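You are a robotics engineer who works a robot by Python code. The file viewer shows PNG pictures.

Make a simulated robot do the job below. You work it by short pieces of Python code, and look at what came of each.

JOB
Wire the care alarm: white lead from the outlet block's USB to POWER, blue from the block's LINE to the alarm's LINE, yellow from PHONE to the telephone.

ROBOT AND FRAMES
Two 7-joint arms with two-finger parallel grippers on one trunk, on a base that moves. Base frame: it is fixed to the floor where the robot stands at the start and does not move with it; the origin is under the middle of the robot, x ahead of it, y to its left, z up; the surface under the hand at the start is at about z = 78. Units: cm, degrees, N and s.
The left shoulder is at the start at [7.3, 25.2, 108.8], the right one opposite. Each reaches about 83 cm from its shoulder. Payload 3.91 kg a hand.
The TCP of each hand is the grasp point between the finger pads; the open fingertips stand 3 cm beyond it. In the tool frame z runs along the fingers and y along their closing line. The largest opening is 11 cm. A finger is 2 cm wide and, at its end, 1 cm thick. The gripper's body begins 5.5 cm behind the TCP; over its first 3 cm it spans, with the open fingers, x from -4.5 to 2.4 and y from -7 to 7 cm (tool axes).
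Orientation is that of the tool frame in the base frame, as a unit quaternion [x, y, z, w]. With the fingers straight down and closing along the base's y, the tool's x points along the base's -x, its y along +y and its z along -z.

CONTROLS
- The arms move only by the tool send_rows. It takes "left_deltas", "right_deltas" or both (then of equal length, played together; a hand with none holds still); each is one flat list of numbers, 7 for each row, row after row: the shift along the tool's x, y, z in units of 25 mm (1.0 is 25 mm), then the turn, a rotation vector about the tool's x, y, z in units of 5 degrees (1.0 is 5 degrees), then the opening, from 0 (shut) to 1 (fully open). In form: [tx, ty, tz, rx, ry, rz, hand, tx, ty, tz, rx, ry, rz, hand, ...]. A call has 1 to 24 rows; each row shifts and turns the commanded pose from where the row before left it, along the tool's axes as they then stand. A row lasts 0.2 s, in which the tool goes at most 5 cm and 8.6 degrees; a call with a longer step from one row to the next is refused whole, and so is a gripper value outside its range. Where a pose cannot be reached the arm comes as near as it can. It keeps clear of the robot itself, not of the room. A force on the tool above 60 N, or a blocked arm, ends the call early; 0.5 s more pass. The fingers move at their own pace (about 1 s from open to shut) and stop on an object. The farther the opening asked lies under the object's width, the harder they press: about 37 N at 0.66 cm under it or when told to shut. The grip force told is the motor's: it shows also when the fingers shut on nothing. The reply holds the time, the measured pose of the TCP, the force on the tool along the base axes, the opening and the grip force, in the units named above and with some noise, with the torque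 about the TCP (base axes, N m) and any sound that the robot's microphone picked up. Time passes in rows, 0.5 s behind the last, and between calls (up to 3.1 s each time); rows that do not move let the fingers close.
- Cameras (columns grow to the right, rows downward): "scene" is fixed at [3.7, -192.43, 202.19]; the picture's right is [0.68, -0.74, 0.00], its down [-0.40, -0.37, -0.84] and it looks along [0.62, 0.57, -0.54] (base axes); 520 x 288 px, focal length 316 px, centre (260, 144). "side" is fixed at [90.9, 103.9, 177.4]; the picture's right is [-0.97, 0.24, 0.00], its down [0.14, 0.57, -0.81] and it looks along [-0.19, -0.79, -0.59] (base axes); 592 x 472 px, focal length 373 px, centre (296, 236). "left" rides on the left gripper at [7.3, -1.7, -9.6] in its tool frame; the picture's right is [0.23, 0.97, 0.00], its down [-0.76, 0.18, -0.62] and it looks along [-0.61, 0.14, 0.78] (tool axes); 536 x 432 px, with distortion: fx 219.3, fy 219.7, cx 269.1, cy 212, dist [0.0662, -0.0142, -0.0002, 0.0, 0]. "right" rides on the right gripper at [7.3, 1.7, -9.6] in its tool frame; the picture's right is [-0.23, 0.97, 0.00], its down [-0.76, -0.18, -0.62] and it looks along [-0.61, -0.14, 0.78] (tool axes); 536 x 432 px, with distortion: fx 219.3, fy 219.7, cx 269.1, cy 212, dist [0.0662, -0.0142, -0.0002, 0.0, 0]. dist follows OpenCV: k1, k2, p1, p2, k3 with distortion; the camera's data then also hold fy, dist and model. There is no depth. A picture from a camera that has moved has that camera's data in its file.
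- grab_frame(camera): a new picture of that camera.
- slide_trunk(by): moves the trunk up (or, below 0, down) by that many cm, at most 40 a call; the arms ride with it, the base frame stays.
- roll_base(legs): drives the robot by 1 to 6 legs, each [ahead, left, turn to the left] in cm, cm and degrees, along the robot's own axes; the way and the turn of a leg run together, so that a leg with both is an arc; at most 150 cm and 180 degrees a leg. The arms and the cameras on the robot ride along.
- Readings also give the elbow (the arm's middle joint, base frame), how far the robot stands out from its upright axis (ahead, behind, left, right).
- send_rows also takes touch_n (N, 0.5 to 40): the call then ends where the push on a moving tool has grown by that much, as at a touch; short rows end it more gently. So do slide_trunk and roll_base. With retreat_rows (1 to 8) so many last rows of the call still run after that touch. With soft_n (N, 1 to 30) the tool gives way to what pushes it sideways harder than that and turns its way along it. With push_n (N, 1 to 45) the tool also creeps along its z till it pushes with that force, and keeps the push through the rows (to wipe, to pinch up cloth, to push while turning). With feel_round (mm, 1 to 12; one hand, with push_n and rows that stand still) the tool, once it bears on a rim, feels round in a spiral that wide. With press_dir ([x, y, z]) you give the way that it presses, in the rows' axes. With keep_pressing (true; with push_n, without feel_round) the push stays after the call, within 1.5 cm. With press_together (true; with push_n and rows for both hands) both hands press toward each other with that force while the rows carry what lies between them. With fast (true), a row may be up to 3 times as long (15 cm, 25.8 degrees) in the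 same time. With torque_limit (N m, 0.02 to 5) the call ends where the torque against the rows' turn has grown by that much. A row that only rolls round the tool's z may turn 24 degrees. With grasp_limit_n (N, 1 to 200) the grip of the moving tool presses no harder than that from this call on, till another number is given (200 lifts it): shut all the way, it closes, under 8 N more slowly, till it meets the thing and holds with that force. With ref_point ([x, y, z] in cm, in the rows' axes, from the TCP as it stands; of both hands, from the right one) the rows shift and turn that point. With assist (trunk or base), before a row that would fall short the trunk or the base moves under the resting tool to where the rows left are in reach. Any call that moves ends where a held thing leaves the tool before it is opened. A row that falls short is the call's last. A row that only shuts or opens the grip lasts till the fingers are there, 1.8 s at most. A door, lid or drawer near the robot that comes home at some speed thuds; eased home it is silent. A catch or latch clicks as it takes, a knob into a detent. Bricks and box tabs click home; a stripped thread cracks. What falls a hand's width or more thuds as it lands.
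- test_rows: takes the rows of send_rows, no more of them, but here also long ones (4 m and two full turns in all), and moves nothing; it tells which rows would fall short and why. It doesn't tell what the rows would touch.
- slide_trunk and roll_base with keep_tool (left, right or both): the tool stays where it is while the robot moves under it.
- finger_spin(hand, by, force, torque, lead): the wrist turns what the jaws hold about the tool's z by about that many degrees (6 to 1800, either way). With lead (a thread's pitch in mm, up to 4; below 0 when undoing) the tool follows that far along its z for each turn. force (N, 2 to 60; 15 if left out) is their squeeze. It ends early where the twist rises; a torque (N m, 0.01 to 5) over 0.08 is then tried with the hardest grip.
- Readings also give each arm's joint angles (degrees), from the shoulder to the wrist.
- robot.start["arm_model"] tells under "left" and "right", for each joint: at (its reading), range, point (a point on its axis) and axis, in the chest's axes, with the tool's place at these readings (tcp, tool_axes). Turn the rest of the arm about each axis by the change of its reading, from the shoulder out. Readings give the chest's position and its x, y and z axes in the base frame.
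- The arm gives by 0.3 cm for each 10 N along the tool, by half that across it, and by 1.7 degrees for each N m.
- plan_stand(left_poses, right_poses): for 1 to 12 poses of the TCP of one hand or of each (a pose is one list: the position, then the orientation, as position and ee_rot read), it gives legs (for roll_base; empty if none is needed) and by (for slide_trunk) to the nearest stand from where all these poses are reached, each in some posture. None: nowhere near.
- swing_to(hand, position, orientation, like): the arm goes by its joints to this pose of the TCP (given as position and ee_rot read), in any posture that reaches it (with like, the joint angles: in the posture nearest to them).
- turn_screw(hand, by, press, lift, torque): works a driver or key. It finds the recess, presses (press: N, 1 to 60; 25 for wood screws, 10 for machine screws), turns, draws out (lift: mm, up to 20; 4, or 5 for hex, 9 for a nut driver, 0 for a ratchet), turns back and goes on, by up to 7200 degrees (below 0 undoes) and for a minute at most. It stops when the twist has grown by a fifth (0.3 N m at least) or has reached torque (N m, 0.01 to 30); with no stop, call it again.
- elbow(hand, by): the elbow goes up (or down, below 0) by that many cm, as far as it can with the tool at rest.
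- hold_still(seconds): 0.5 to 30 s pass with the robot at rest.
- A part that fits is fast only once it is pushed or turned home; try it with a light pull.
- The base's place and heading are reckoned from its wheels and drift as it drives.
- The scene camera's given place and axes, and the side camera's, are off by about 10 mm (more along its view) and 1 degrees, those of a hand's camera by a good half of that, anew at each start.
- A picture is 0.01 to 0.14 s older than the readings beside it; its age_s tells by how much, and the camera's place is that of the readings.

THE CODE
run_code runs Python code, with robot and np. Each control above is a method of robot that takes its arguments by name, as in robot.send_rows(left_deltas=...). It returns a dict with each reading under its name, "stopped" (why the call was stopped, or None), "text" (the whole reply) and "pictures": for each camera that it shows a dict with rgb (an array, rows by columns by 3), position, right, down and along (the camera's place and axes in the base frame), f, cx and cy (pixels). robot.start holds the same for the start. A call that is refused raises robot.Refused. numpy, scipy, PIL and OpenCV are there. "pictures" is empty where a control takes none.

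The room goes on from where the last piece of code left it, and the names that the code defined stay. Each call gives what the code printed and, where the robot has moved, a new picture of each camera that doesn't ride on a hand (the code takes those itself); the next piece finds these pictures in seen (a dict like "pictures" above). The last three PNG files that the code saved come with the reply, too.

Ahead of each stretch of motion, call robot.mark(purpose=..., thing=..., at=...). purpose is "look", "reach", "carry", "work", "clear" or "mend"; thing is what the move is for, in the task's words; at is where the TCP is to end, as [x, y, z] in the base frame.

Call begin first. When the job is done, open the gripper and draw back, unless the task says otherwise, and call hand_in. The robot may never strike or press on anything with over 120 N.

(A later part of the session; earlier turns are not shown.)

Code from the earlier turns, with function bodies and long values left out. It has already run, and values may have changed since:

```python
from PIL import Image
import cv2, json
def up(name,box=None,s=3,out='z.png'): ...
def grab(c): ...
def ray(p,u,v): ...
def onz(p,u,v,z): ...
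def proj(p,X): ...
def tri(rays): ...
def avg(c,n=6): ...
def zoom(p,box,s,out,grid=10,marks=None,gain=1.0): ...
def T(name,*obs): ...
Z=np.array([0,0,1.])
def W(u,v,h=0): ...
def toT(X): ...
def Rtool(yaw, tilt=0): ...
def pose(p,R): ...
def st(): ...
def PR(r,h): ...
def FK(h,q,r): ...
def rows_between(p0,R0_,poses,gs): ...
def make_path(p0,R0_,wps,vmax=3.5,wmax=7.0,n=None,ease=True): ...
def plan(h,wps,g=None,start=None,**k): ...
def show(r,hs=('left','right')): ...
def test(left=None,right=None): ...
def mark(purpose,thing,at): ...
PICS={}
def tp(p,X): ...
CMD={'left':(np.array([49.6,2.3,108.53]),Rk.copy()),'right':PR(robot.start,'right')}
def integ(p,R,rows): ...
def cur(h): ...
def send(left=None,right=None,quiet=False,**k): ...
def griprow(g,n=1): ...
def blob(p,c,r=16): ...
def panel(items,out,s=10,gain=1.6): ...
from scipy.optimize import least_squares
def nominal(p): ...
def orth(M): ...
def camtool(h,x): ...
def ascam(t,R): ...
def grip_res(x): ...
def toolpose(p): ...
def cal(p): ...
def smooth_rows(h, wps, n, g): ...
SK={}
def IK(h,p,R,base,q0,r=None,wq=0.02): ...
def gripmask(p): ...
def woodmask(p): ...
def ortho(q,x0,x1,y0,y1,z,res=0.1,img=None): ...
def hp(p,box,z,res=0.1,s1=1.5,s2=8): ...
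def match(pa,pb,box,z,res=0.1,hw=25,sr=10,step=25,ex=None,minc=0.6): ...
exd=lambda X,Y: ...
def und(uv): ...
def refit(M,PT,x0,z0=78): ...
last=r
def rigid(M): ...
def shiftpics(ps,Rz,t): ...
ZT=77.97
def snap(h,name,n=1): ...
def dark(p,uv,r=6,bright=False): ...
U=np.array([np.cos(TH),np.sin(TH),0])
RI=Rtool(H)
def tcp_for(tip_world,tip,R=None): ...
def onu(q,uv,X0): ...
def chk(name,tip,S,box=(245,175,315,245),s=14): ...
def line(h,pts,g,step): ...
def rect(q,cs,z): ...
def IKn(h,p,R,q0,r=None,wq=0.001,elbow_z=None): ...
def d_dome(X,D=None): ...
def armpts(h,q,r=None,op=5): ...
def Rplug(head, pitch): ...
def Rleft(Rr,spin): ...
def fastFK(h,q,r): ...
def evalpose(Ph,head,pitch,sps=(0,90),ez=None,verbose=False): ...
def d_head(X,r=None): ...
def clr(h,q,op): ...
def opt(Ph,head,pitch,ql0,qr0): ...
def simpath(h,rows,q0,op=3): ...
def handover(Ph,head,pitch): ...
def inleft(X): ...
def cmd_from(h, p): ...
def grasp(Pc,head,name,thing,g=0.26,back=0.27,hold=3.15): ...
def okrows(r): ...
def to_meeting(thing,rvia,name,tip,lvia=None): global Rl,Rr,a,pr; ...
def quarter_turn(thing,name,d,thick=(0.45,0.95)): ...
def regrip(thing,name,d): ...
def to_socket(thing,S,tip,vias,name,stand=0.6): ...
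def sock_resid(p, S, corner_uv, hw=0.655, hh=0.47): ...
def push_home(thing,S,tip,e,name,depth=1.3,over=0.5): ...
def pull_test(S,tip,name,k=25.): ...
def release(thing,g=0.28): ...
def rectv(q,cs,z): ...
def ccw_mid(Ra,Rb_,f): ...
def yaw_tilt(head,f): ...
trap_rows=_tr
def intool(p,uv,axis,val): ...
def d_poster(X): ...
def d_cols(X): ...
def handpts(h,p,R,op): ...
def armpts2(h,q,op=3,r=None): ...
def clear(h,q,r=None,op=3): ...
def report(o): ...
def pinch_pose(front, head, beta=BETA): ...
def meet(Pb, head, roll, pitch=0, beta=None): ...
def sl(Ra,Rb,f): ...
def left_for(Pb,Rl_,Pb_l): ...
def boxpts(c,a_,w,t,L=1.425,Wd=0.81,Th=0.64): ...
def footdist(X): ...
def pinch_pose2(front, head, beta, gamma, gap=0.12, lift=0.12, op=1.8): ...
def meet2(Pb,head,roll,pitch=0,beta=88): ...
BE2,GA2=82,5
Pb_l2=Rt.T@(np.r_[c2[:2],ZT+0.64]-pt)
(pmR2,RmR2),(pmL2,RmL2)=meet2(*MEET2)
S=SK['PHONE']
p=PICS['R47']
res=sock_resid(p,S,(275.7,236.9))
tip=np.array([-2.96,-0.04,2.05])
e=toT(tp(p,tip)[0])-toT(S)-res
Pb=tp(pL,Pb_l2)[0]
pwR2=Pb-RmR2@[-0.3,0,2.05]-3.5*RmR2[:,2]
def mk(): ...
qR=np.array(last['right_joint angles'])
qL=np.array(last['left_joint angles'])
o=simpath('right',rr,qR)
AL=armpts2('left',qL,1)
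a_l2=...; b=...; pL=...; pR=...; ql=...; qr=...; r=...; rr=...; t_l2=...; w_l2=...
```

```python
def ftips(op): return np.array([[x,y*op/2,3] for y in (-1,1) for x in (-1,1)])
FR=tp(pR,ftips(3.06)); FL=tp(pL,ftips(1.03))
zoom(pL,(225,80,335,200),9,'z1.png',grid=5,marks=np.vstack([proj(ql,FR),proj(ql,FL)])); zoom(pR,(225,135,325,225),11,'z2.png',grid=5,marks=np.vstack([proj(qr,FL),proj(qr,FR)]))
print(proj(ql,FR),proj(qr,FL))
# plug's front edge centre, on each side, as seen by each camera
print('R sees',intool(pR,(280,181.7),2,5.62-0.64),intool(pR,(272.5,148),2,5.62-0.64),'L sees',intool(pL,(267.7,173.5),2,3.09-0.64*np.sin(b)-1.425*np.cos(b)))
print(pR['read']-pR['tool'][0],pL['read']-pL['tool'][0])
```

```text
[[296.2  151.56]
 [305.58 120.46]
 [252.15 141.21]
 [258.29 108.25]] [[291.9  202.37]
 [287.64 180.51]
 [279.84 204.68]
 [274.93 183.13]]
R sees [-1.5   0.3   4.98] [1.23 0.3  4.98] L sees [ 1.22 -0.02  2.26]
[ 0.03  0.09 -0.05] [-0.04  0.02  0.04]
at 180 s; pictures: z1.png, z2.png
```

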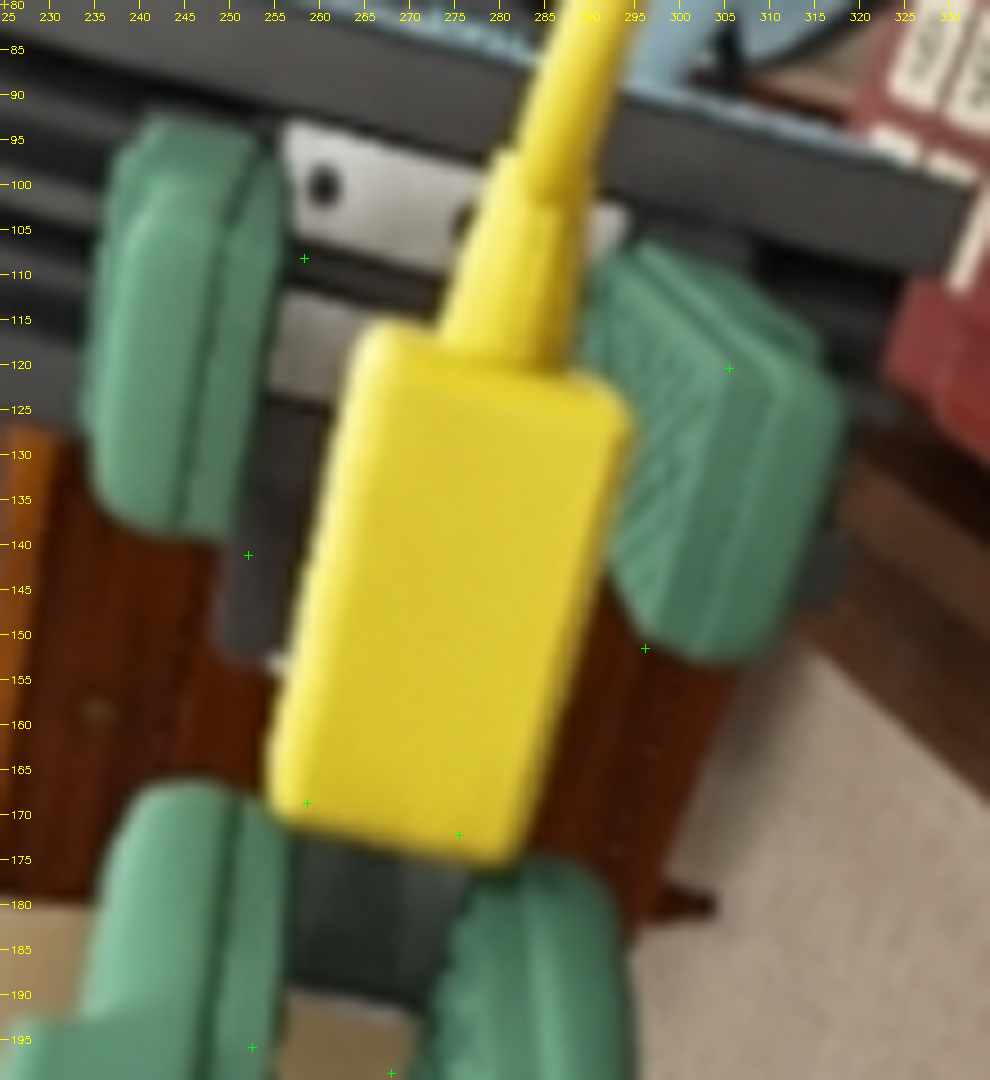

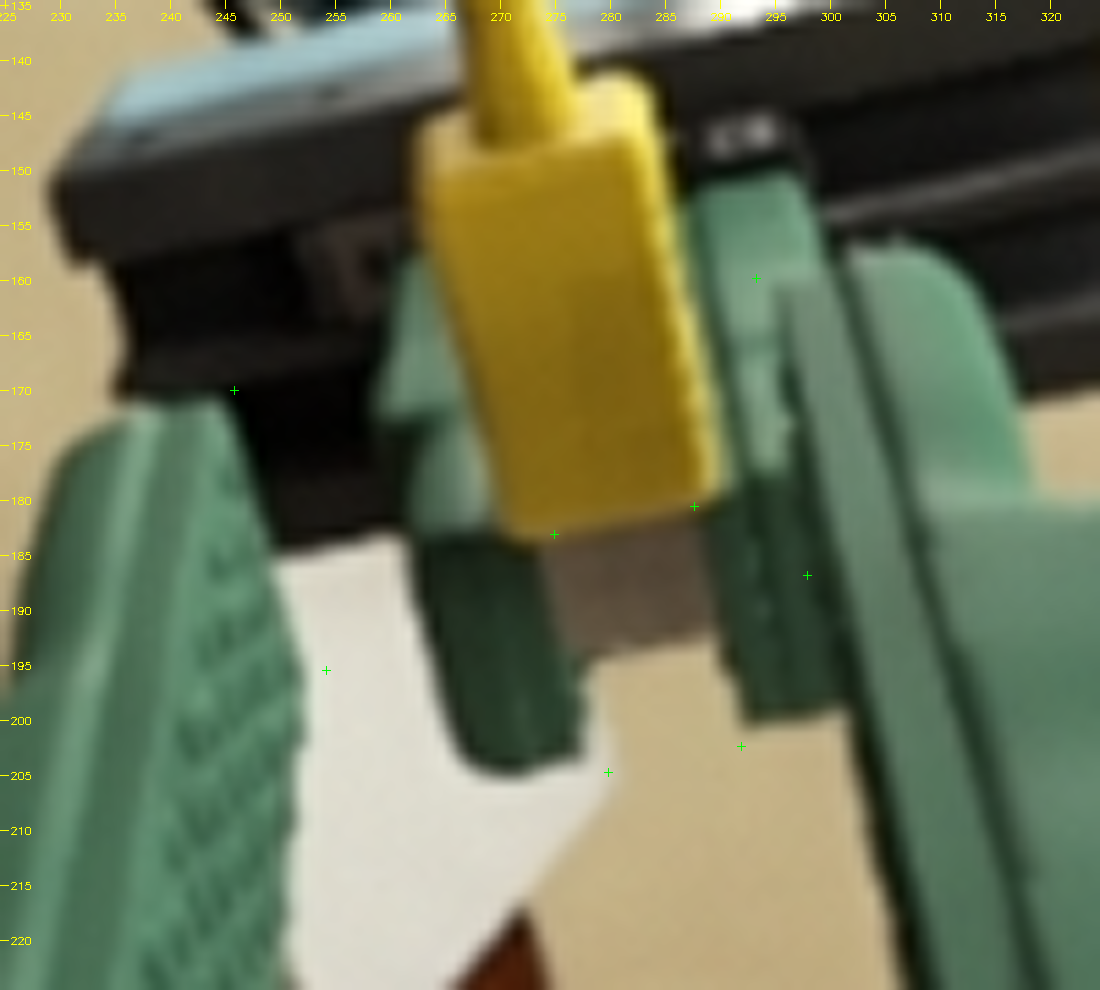

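```python
X=T('boot end',(qr,269.6,133.2),(ql,285.2,99.5)); print((X-pR['tool'][0])@pR['tool'][1],(X-pL['tool'][0])@pL['tool'][1])
d=np.array([-0.36+0.3,0.33,5.62+0.25-2.05]); c,R=CMD['right']
mark('reach','yellow lead, its second plug',c+R@d)
rows=np.vstack([smooth_rows('right',[(c+R@[d[0],d[1],1.5],R),(c+R@d,R)],6,0.25),griprow(0)])
if test(right=rows):
    r=send(right=rows); print('left F',r['left_contact_force'])
    pL=snap('left','L51',2); pR=snap('right','R51',2); ql,qr=cal(pL),cal(pR)
    B=tp(pL,boxpts(Pb_l2,a_l2,w_l2,t_l2)); print('body centre in right',(B.mean(0)-pR['tool'][0])@pR['tool'][1])
    FR=tp(pR,ftips(1.49)); FL=tp(pL,ftips(1.03))
    zoom(pR,(230,140,330,240),10,'z1.png',grid=5,marks=np.vstack([proj(qr,FL),proj(qr,B)])); zoom(pL,(225,90,325,200),10,'z2.png',grid=5,marks=proj(ql,FR))
```

```text
boot end [ 65.83   9.51 114.67] [0.03 0.03]
[1.99 0.31 5.71] [4.83 0.06 3.34]
TEST 7 every row is in reach
t 182.9 stopped None
right p [ 68.31   8.39 114.3 ] T [ 6.22 23.86 36.3 ] head -163.7 z [-0.25  0.92  0.3 ] F [-0.2, 1.1, 0.8] op 1.49 gf 37.0 
   q [88.6, 20.7, -32.0, 78.4, 139.1, -60.2, 26.1] elb [50.65, -24.79, 94.68]
["right joints allow a turn about the tool's z of: [160.0, -210.0]"] [9.19, 3.37, 10.9] [14.41, 4.1, 110.14]
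  meas-cmd [-0.08  0.13 -0.08] [-0.38  0.25  0.27]
left F [0.6, -1.0, 3.9]
body centre in right [-0.28  0.07  1.88]
at 183 s; pictures: scene, side, z1.png, z2.png
```

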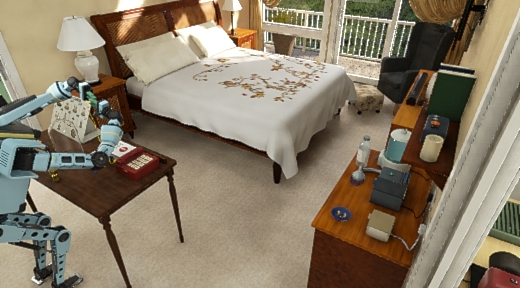

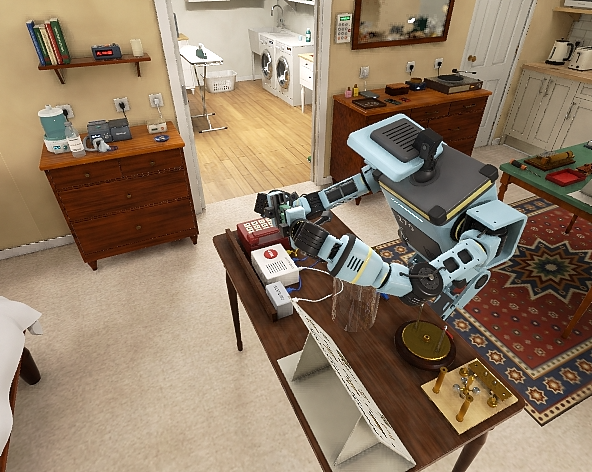

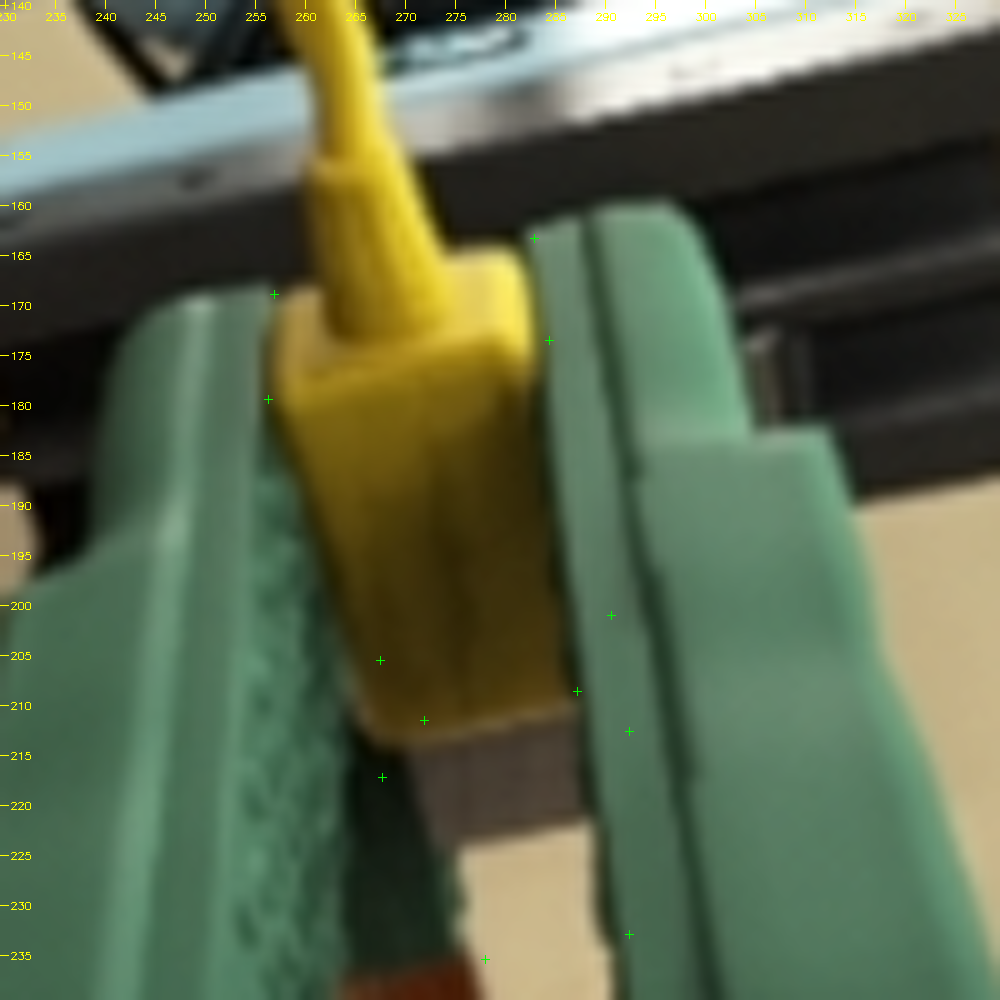

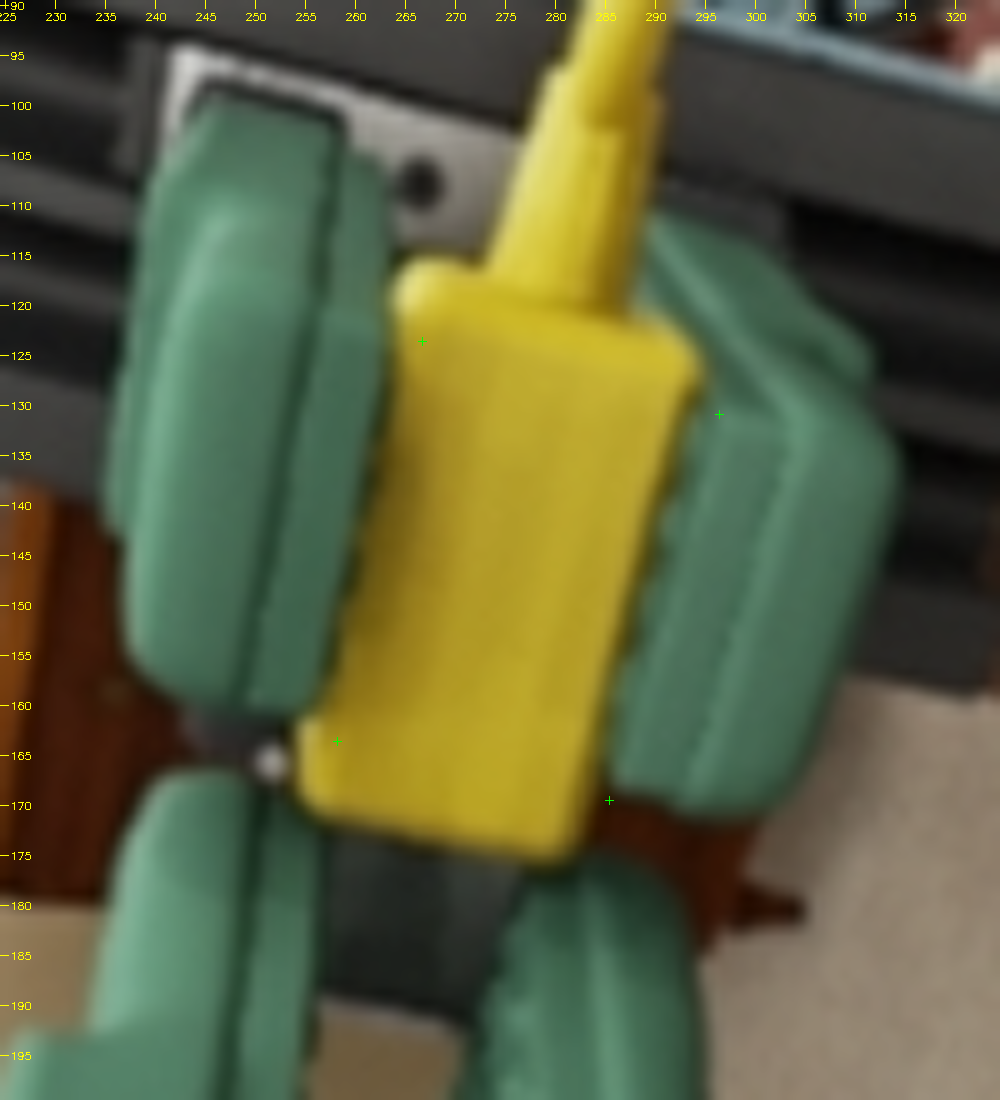

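```python
S=SK['TEL']; L=[]
for n,p in PICS.items():
    if 'tool' not in p: continue
    q=cal(p); d=S-np.array(q['position']); dist=np.linalg.norm(d)
    if d@q['along']<=0: continue
    uv=proj(q,S)[0]
    if 5<uv[0]<530 and 5<uv[1]<265 and d@U>0: L.append((n,round(dist,1),uv.round(1),round(float(d@U/dist),2)))
for l in sorted(L,key=lambda l:l[1]): print(l)
tiles=[]
for n,_,uv,_ in sorted(L,key=lambda l:l[1])[:16]:
    im=np.pad(PICS[n]['rgb'],((30,30),(30,30),(0,0))); u,v=int(round(uv[0])),int(round(uv[1])); t=cv2.resize(im[v:v+60,u:u+60],None,fx=4.5,fy=4.5,interpolation=cv2.INTER_CUBIC); t=np.ascontiguousarray((255*(t/255.)**0.7).astype(np.uint8)); cv2.putText(t,n,(4,16),0,0.55,(255,255,0),1); cv2.drawMarker(t,(137,137),(0,255,0),cv2.MARKER_CROSS,6,1); tiles.append(t)
while len(tiles)%4: tiles.append(tiles[0]*0)
Image.fromarray(np.vstack([np.hstack(tiles[i:i+4]) for i in range(0,len(tiles),4)])).save('z1.png')
```

```text
('R2', np.float64(22.6), array([98.1,  6.3]), 0.42)
('R25', np.float64(24.1), array([434.6, 236.5]), 0.72)
('R1', np.float64(31.1), array([200.5, 236.5]), 0.59)
('L5', np.float64(51.3), array([ 33.8, 127.3]), 0.27)
('L3', np.float64(51.4), array([ 47.1, 126.1]), 0.28)
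('L6', np.float64(51.8), array([ 38.9, 125.8]), 0.27)
('L13', np.float64(52.8), array([229.6, 100. ]), 0.0)
('L14', np.float64(52.8), array([229. ,  98.2]), 0.0)
('Lq2', np.float64(53.0), array([230.1,  99.7]), 0.0)
('L2', np.float64(54.4), array([ 71. , 113.9]), 0.25)
('L4', np.float64(54.6), array([ 27.3, 116.1]), 0.25)
('L1', np.float64(63.6), array([ 67.9, 116.6]), 0.25)
at 183 s; pictures: z1.png
```

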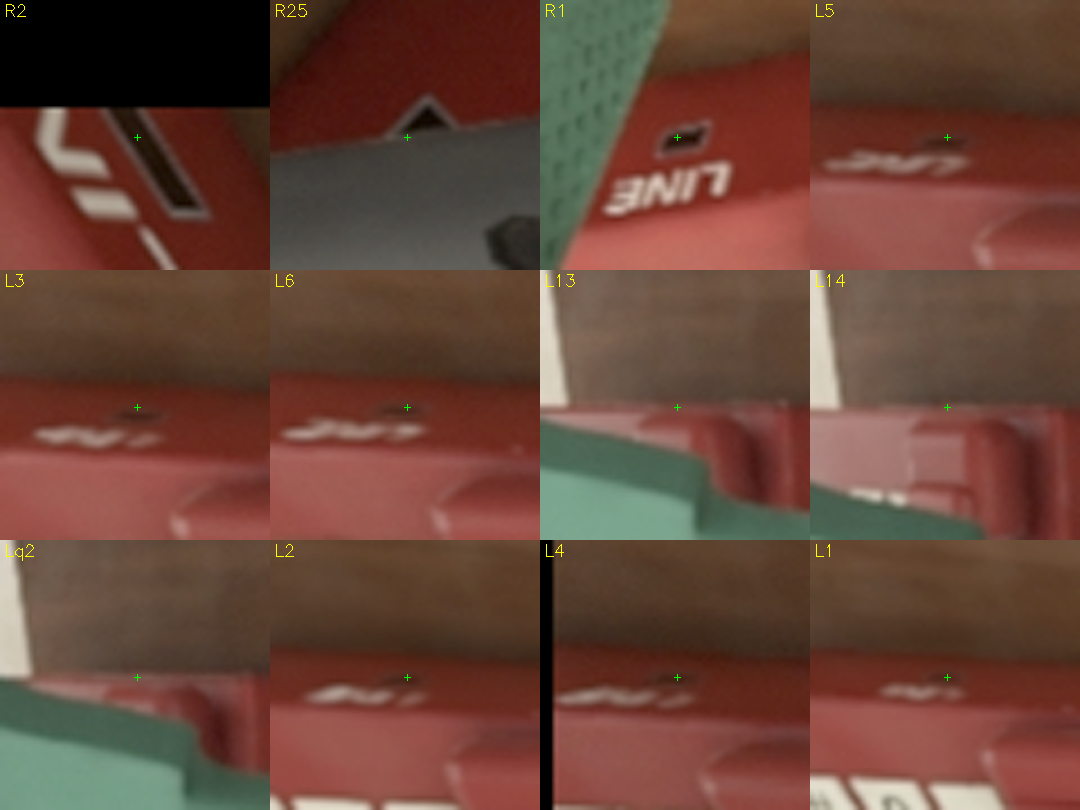

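```python
zoom(PICS['R1'],(180,215,225,255),20,'z1.png',grid=5,gain=1.4); zoom(PICS['R2'],(70,0,130,40),18,'z2.png',grid=5,gain=1.4); zoom(PICS['R25'],(380,150,536,260),7,'z3.png',grid=10,gain=1.4)
print([(n,PICS[n]['base']) for n in ('R1','R2','R25')])
```

```text
[('R1', [0.21, -0.02, 0.0]), ('R2', [0.21, -0.02, 0.0]), ('R25', [9.19, 3.37, 11.0])]
at 183 s; pictures: z1.png, z2.png, z3.png
```

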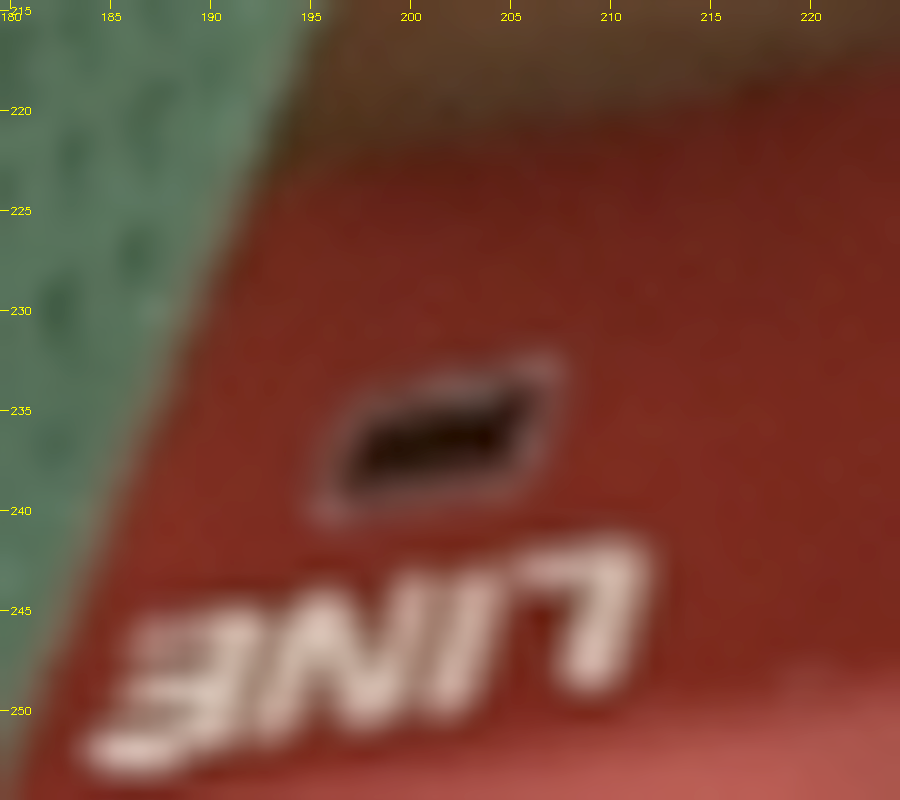

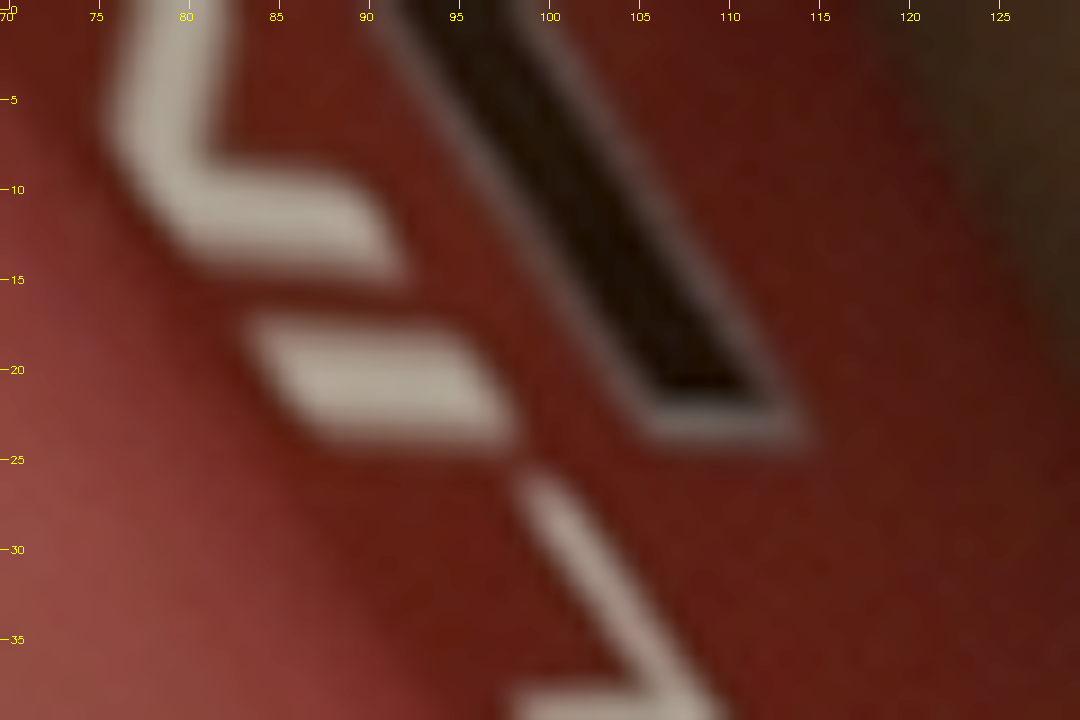

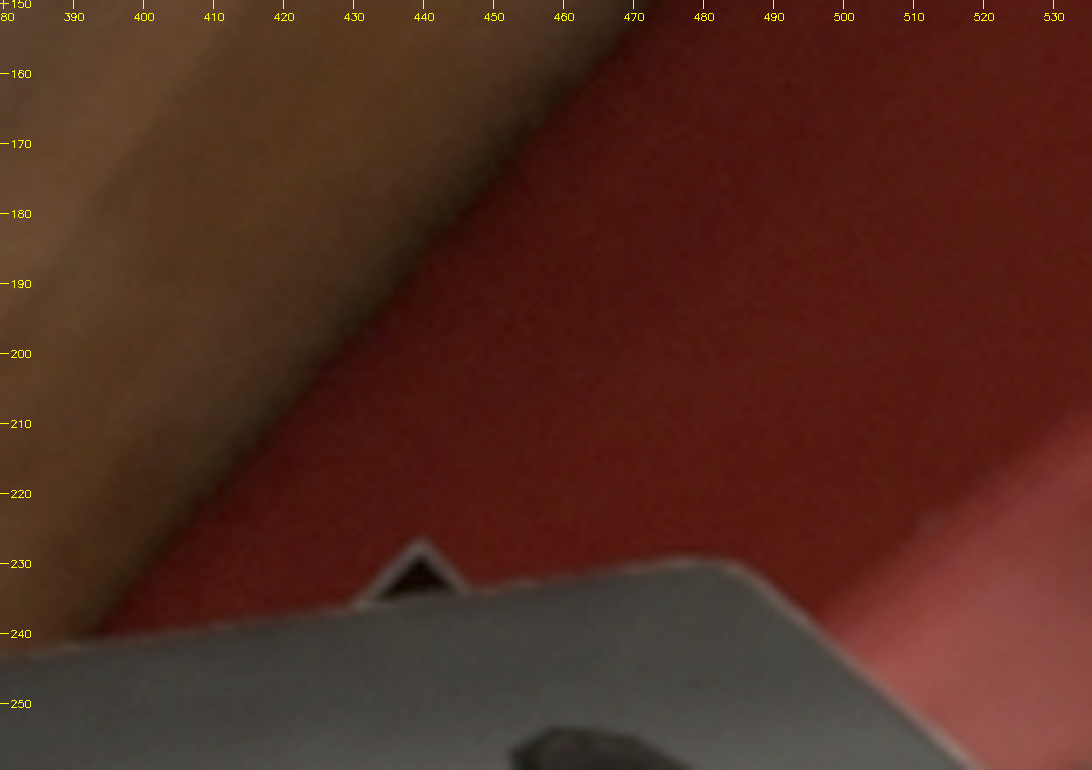

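```python
obs=[('R1',(206.3,233.5),(1,-1)),('R1',(198,235.4),(-1,-1)),('R1',(196,239.5),(-1,1)),('R1',(204.5,238),(1,1)),('R2',(105.8,22),(-1,1)),('R2',(112,22),(-1,-1)),('R25',(439.8,228.7),(1,-1))]
def f(x,ob): return np.concatenate([proj(cal(PICS[n]),W(x[0],x[1]+s[0]*.655,x[2]+s[1]*.47))[0]-uv for n,uv,s in ob])
s_=least_squares(f,[-6.5,-12.8,3.4],args=(obs,)); print(s_.x,s_.fun.round(1))
for n,uv,s in obs: X=toT(onz(cal(PICS[n]),*uv,78+3.56+s[1]*.47)); print(n,(X-[0,s[0]*.655,0]).round(2))
print('foot R25',[toT(onz(cal(PICS['R25']),*c_,ZT)).round(2) for c_ in ((393,240),(430,197),(472,150))])
print('foot R1',[toT(onz(cal(PICS['R1']),*c_,ZT)).round(2) for c_ in ((195,222.7),(224,218))])
print('foot R47',[toT(onz(cal(PICS['R47']),*c_,ZT)).round(2) for c_ in ((0,179),(90,160),(170,143.5))])
print('foot R49',[toT(onz(cal(PICS['R49']),*c_,ZT)).round(2) for c_ in ((0,149),(80,130),(152,112.5))])
zoom(PICS['R25'],(330,0,536,260),4,'z1.png',grid=20,gain=1.4); zoom(PICS['R1'],(100,170,330,300),4,'z2.png',grid=20,gain=1.3)
```

```text
[ -7.57 -11.3    4.63] [ 5.1 -0.6  3.6 -0.8  3.8  0.5  5.3  0.2  0.3 -8.3  2.5 -7.3 10.4 -5.9]
R1 [ -6.7  -12.59   3.09]
R1 [ -6.63 -12.48   3.09]
R1 [ -6.8  -12.43   4.03]
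R1 [ -6.8  -12.58   4.03]
R2 [ -6.73 -11.25   4.03]
R2 [ -6.65 -11.31   3.09]
R25 [ -6.53 -12.68   3.09]
foot R25 [array([ -6.18, -16.63,  -0.03]), array([ -6.3 , -10.85,  -0.03]), array([-6.32, -6.25, -0.03])]
foot R1 [array([ -6.48, -14.49,  -0.03]), array([ -6.37, -10.08,  -0.03])]
foot R47 [array([ -6.54, -16.15,  -0.03]), array([-6.54, -9.1 , -0.03]), array([-6.5 , -3.15, -0.03])]
foot R49 [array([ -6.42, -14.47,  -0.03]), array([-6.46, -8.43, -0.03]), array([-6.51, -3.3 , -0.03])]
at 183 s; pictures: z1.png, z2.png
```

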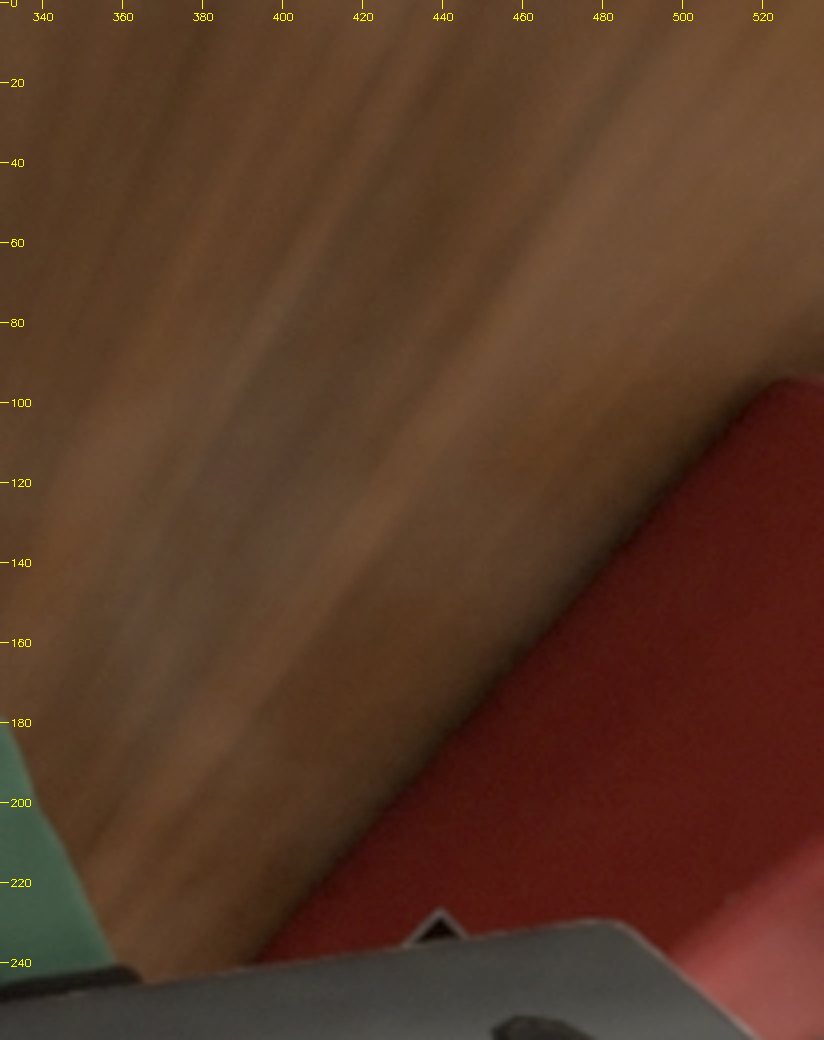

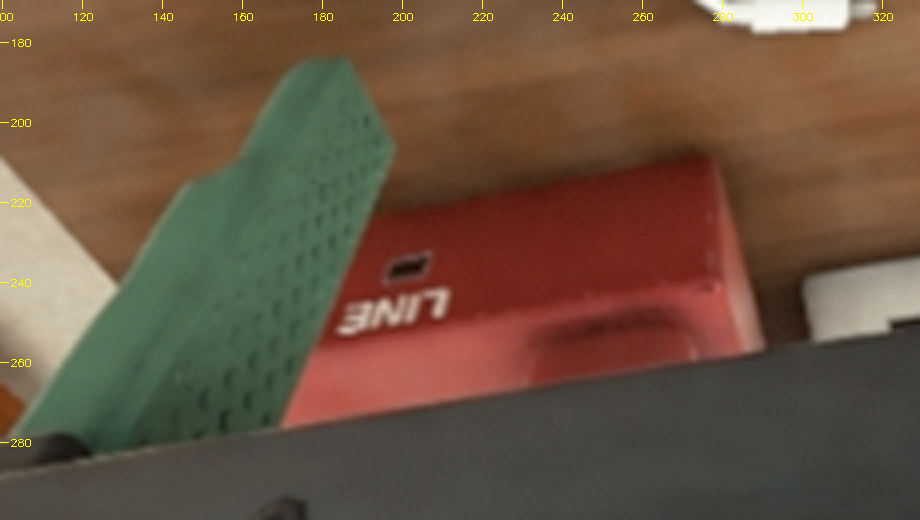

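```python
obs[4]=('R2',(105.8,22),(1,1)); obs[5]=('R2',(112,22),(1,-1))
s_=least_squares(f,[-6.5,-12.8,3.4],args=(obs,)); print(s_.x,s_.fun.round(1))
sd=grab('side'); sc=grab('scene')
zoom(PICS['L47'],(290,20,410,160),7,'z1.png',grid=10,gain=1.3); zoom(PICS['L3'],(0,100,140,260),6,'z2.png',grid=10,gain=1.3); zoom(sc,(100,135,175,190),12,'z3.png',grid=10,gain=1.2)
```

```text
[ -6.7  -12.58   3.59] [ 0.   0.2 -1.  -0.  -0.8  0.9  0.2  0.7 -0.9  0.   0.8  0.6 -0.7 -1. ]
at 183 s; pictures: z1.png, z2.png, z3.png
```

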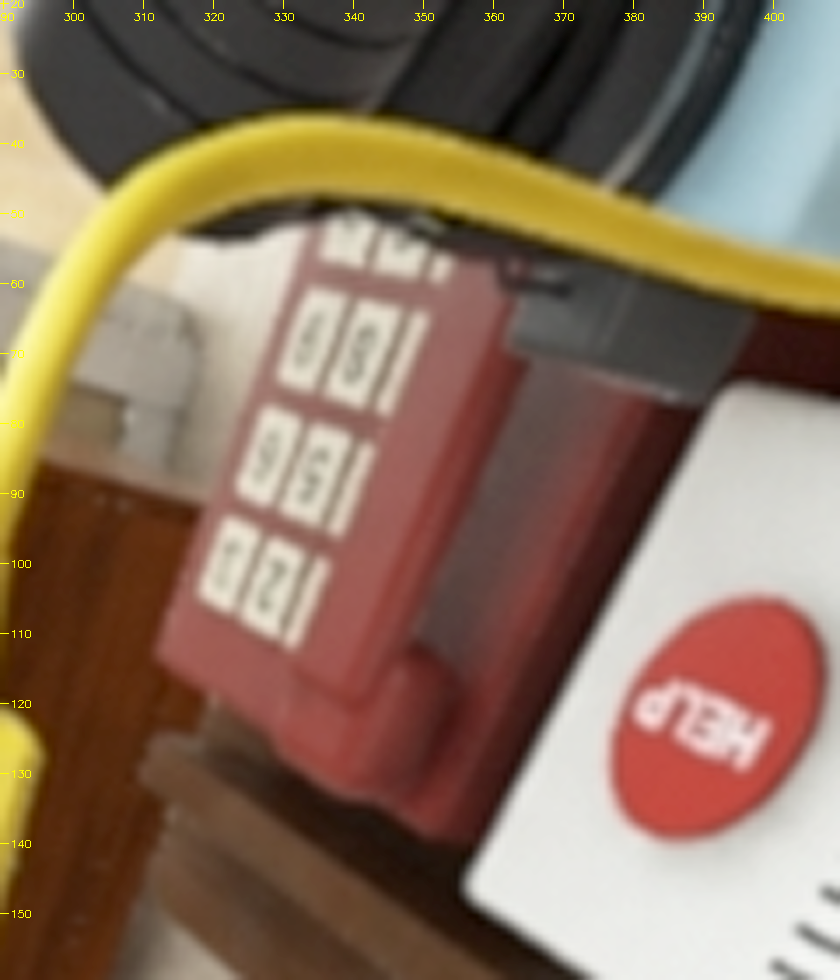

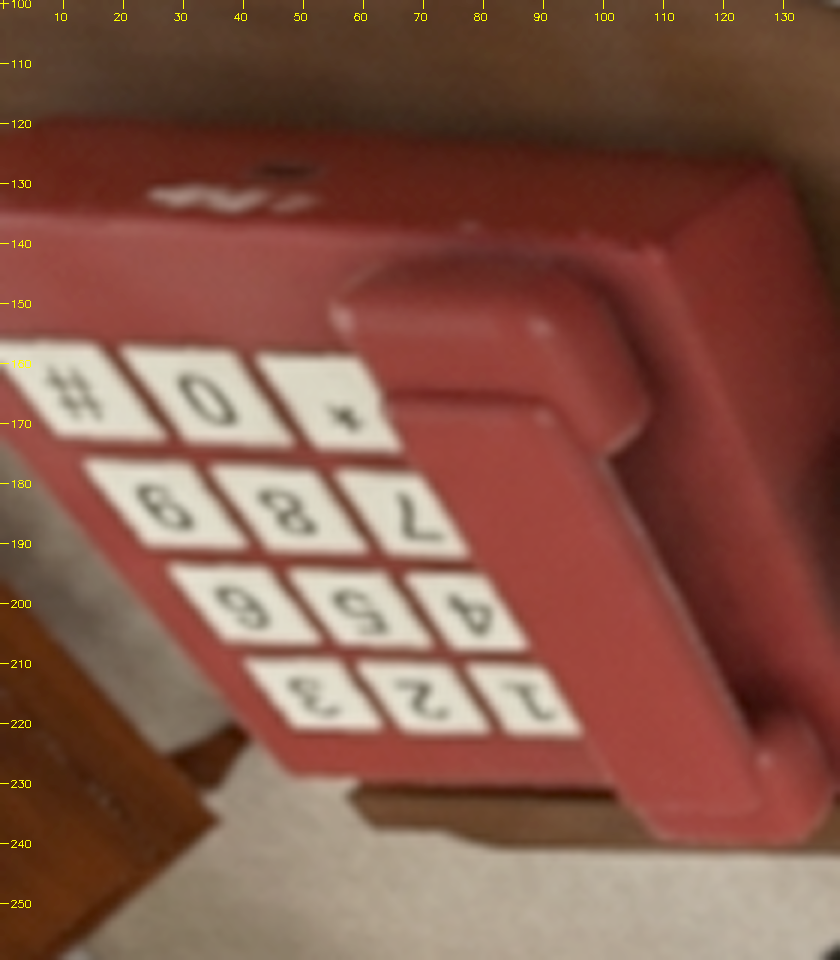

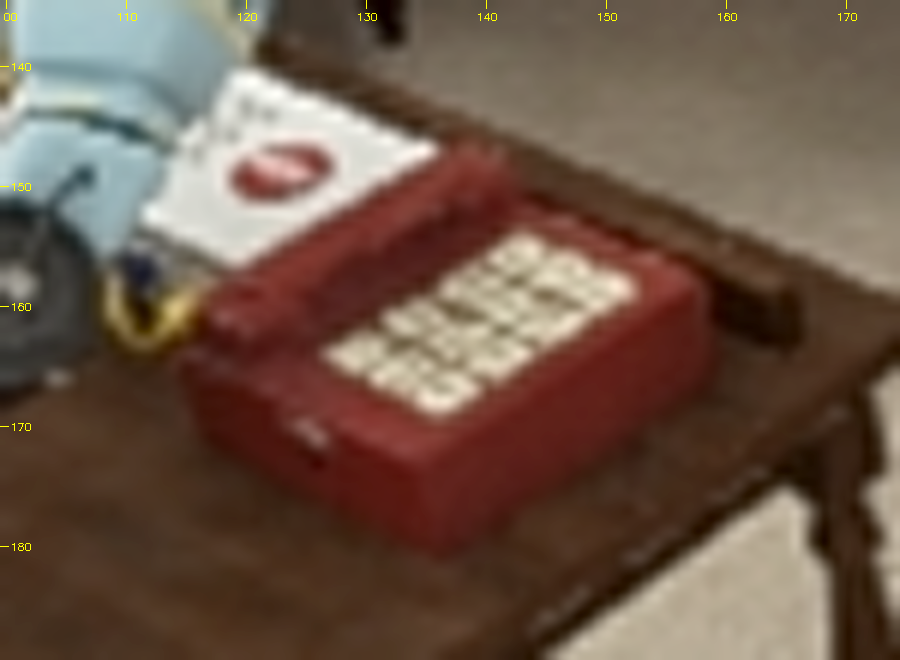

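```python
SK['TEL']=W(-6.65,-12.58,3.56); S=SK['TEL']; tip=np.array([-2.92,-0.04,2.08]); P1=tcp_for(S-0.8*U,tip); print(P1)
qL=np.array(last['left_joint angles']); qR=np.array(last['right_joint angles'])
c,R0R=CMD['right']
rr=trap_rows('right',[(c-2.5*R0R[:,2],R0R),(np.array([60,-8,108.]),sl(R0R,RI,0.45)),(np.array([55.5,-25,94.]),sl(R0R,RI,0.9)),(P1-2.0*U+1.5*Z,RI),(P1,RI)],24,0,ramp=4); o2=simpath('right',rr,qR,op=1.5); report(o2); print([x[2].round(0) for x in o2[::4]])
c,R0L=CMD['left']; RD=Rtool(0); LH=np.array([55.,23,113.5])
rl=trap_rows('left',[(c-2.5*R0L[:,2],R0L),(np.array([63,21,116.]),sl(R0L,RD,0.5)),(LH,RD)],24,lambda n:np.linspace(0.22,0.42,n),ramp=6); o=simpath('left',rl,qL,op=4.6); report(o); print([x[2].round(0) for x in o[::4]])
if okrows(rl) and okrows(rr) and test(left=rl,right=rr):
    mark('clear','yellow lead, tip of its second plug',CMD['left'][0])
    send(left=griprow(0.22),quiet=True)
    mark('carry','yellow lead, to the telephone',tcp_for(S+1.25*U,tip))
    r=send(left=rl,right=rr); print(clear('left',r['left_joint angles']),clear('right',r['right_joint angles']))
    p=chk('R52',tip,S,box=(245,185,315,255)); zoom(p,(0,0,536,300),2,'z2.png',grid=20,gain=1.1); print(proj(cal(p),[S,tp(p,tip)[0]]))
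    pL=snap('left','L52'); zoom(pL,(0,0,536,432),2,'z3.png',grid=40)
```

```text
[ 58.56 -30.41  83.64]
 min {'dome': 19.0, 'head': 15.6, 'poster': 24.8, 'cols': 43.2, 'table': 2.6} err 0.0 end q [ 81.  78. -57. 115.  81. -88.  35.] elb [ 34.98 -50.25 104.47] q6 [-60, -66, -70, -78, -87, -93, -93, -87]
[array([ 50., -25.,  94.]), array([ 49., -33.,  97.]), array([ 46., -41., 101.]), array([ 42., -46., 104.]), array([ 36., -50., 106.]), array([ 33., -51., 106.])]
 min {'dome': 5.5, 'head': 3.1, 'poster': 11.4, 'cols': 8.6, 'table': 24.6} err 0.0 end q [ 143.   25.  -81.   89.  111. -108.   58.] elb [ 37.34  45.91 121.75] q6 [-68, -71, -79, -85, -92, -98, -104, -107]
[array([ 42.,  43., 109.]), array([ 41.,  44., 111.]), array([ 40.,  46., 114.]), array([ 39.,  46., 117.]), array([ 38.,  46., 120.]), array([ 37.,  46., 121.])]
 max step 4.1 deg 1.0 cm
 max step 6.2 deg 3.5 cm
TEST 24 every row is in reach
  meas-cmd [0.03 0.1  0.29] [-0.51  0.59  0.17]
t 189.8 stopped None
left p [ 55.16  23.09 113.78] T [-4.06 40.69 35.78] head 0.2 z [-0.01 -0.   -1.  ] F [-0.1, -0.4, 0.0] op 4.54 gf 0.1 
   q [145.9, 25.2, -84.6, 87.7, 113.7, -106.6, 56.4] elb [36.83, 45.98, 122.89]
right p [ 58.32 -30.5   83.43] T [-10.63 -12.59   5.43] head 10.4 z [-0.  0. -1.] F [-0.1, -0.2, -0.8] op 1.49 gf 37.1 
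   q [81.1, 78.6, -58.3, 115.0, 80.7, -86.8, 35.2] elb [34.6, -50.66, 104.92]
["left joints allow a turn about the tool's z of: [230.0, -130.0]", "right joints allow a turn about the tool's z of: [130.0, -200.0]"] [9.19, 3.37, 11.0] [14.41, 4.1, 110.14]
  meas-cmd [0.16 0.09 0.28] [-0.23  0.46  0.23]
  meas-cmd [-0.24 -0.09 -0.21] [0.09 0.24 0.04]
{'dome': 5.7, 'head': 3.2, 'poster': 20.8, 'cols': 13.8, 'table': 24.6} {'dome': 38.0, 'head': 25.5, 'poster': 55.4, 'cols': 49.9, 'table': 2.3}
tip-socket (u,v,h) [-1.1  -0.03 -0.3 ] rot err [0.2  0.22 0.03] read-pic [0.08 0.01 0.17]
[[284.68 234.73]
 [281.11 220.78]]
at 190 s; pictures: scene, side, z1.png, z2.png, z3.png
```

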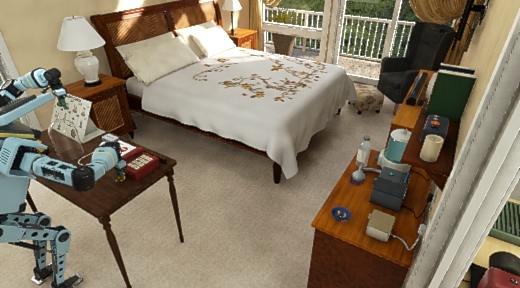

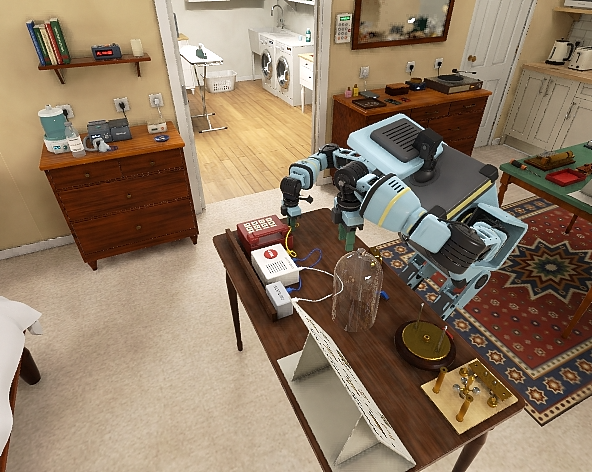

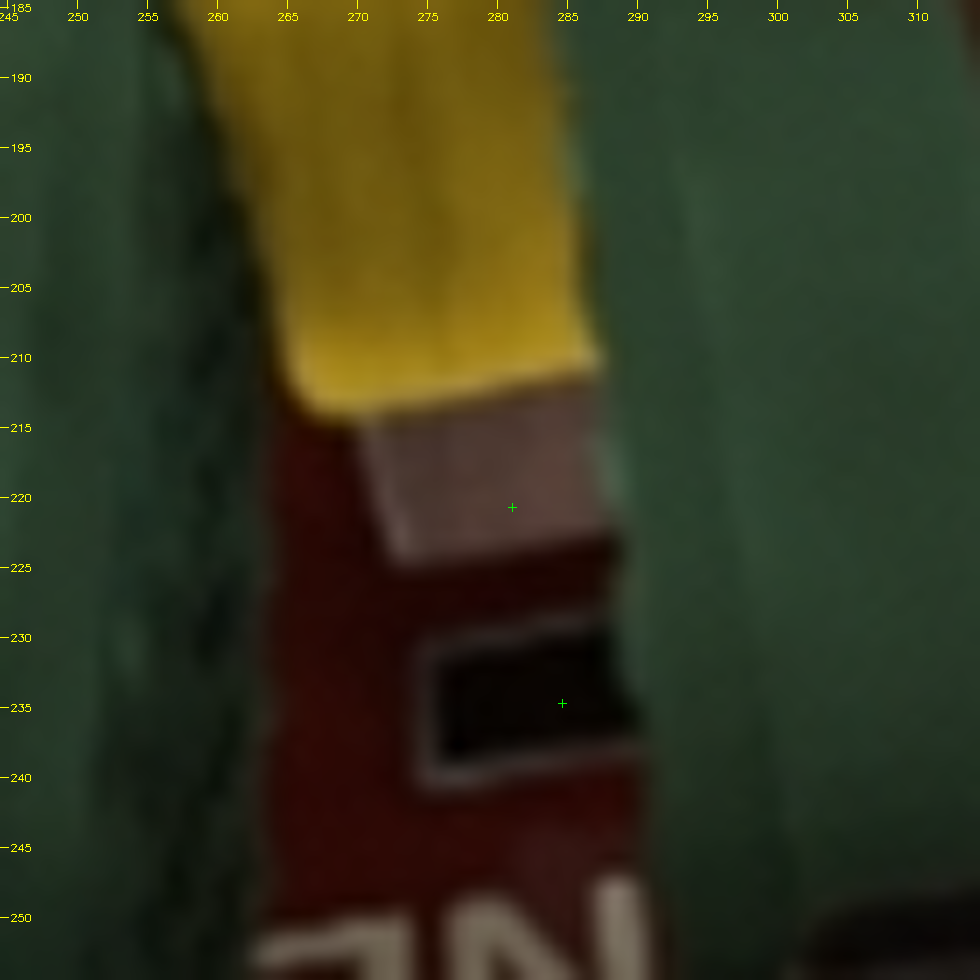

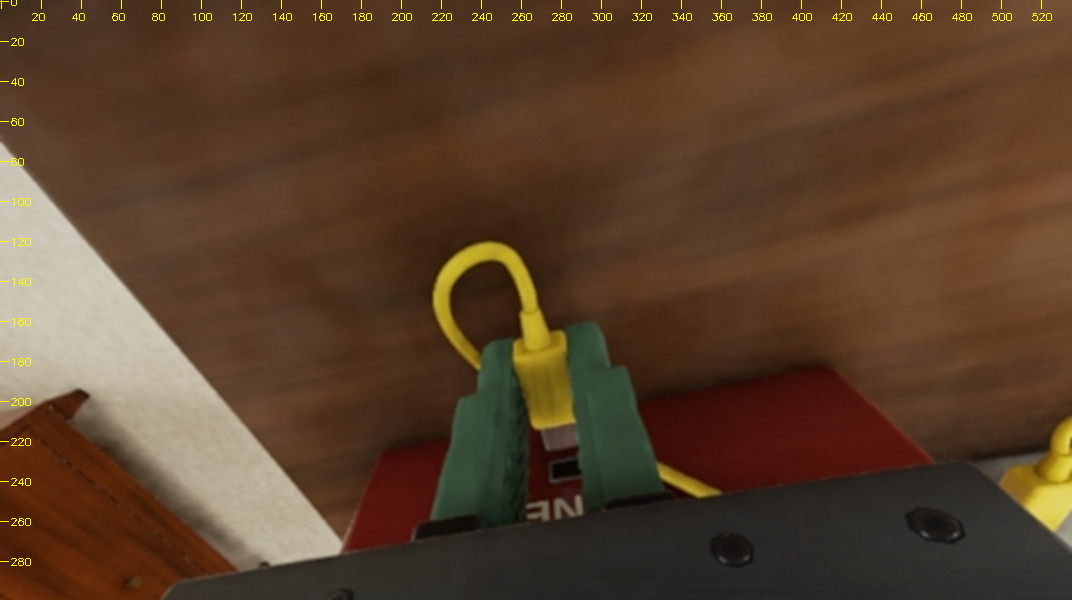

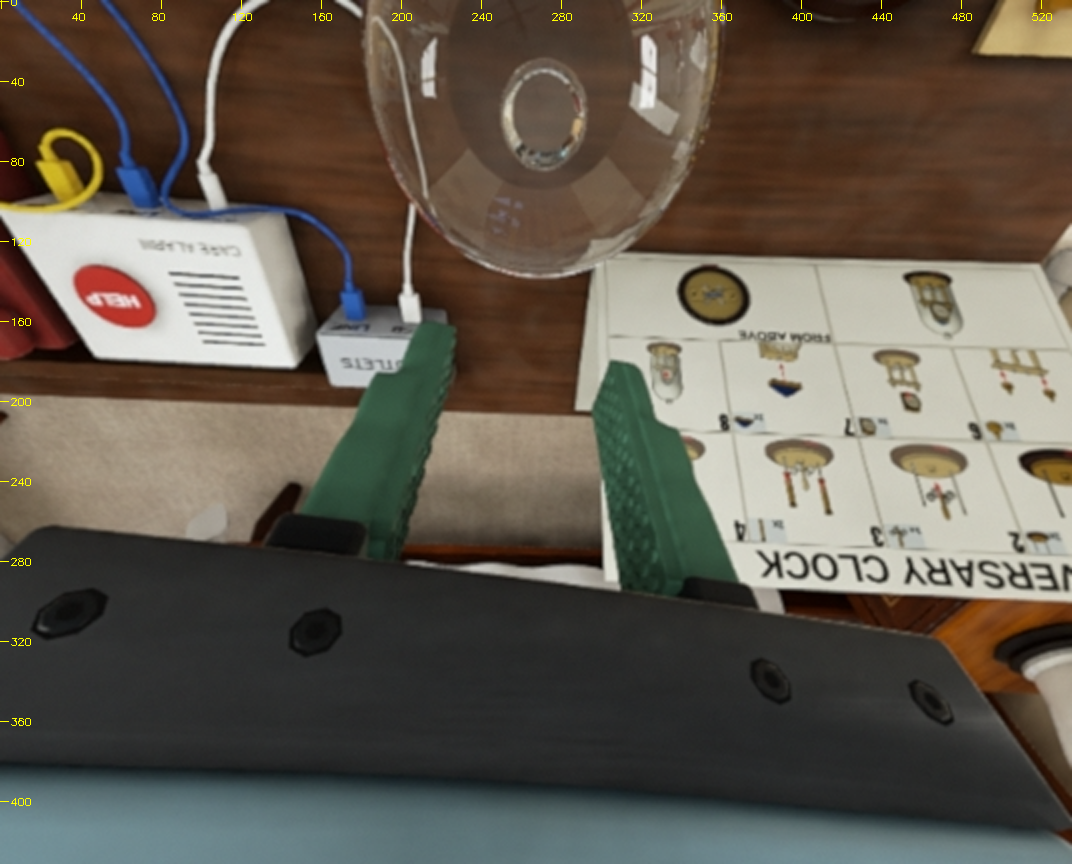

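```python
sd=avg('side',3); sc=avg('scene',3)
zoom(sd,(230,195,340,295),10,'z1.png',grid=10,gain=1.2); zoom(sc,(90,125,175,200),12,'z2.png',grid=10,gain=1.3); zoom(PICS['R52'],(190,100,400,280),5,'z3.png',grid=10,gain=1.5)
```

```text
at 190 s; pictures: z1.png, z2.png, z3.png
```

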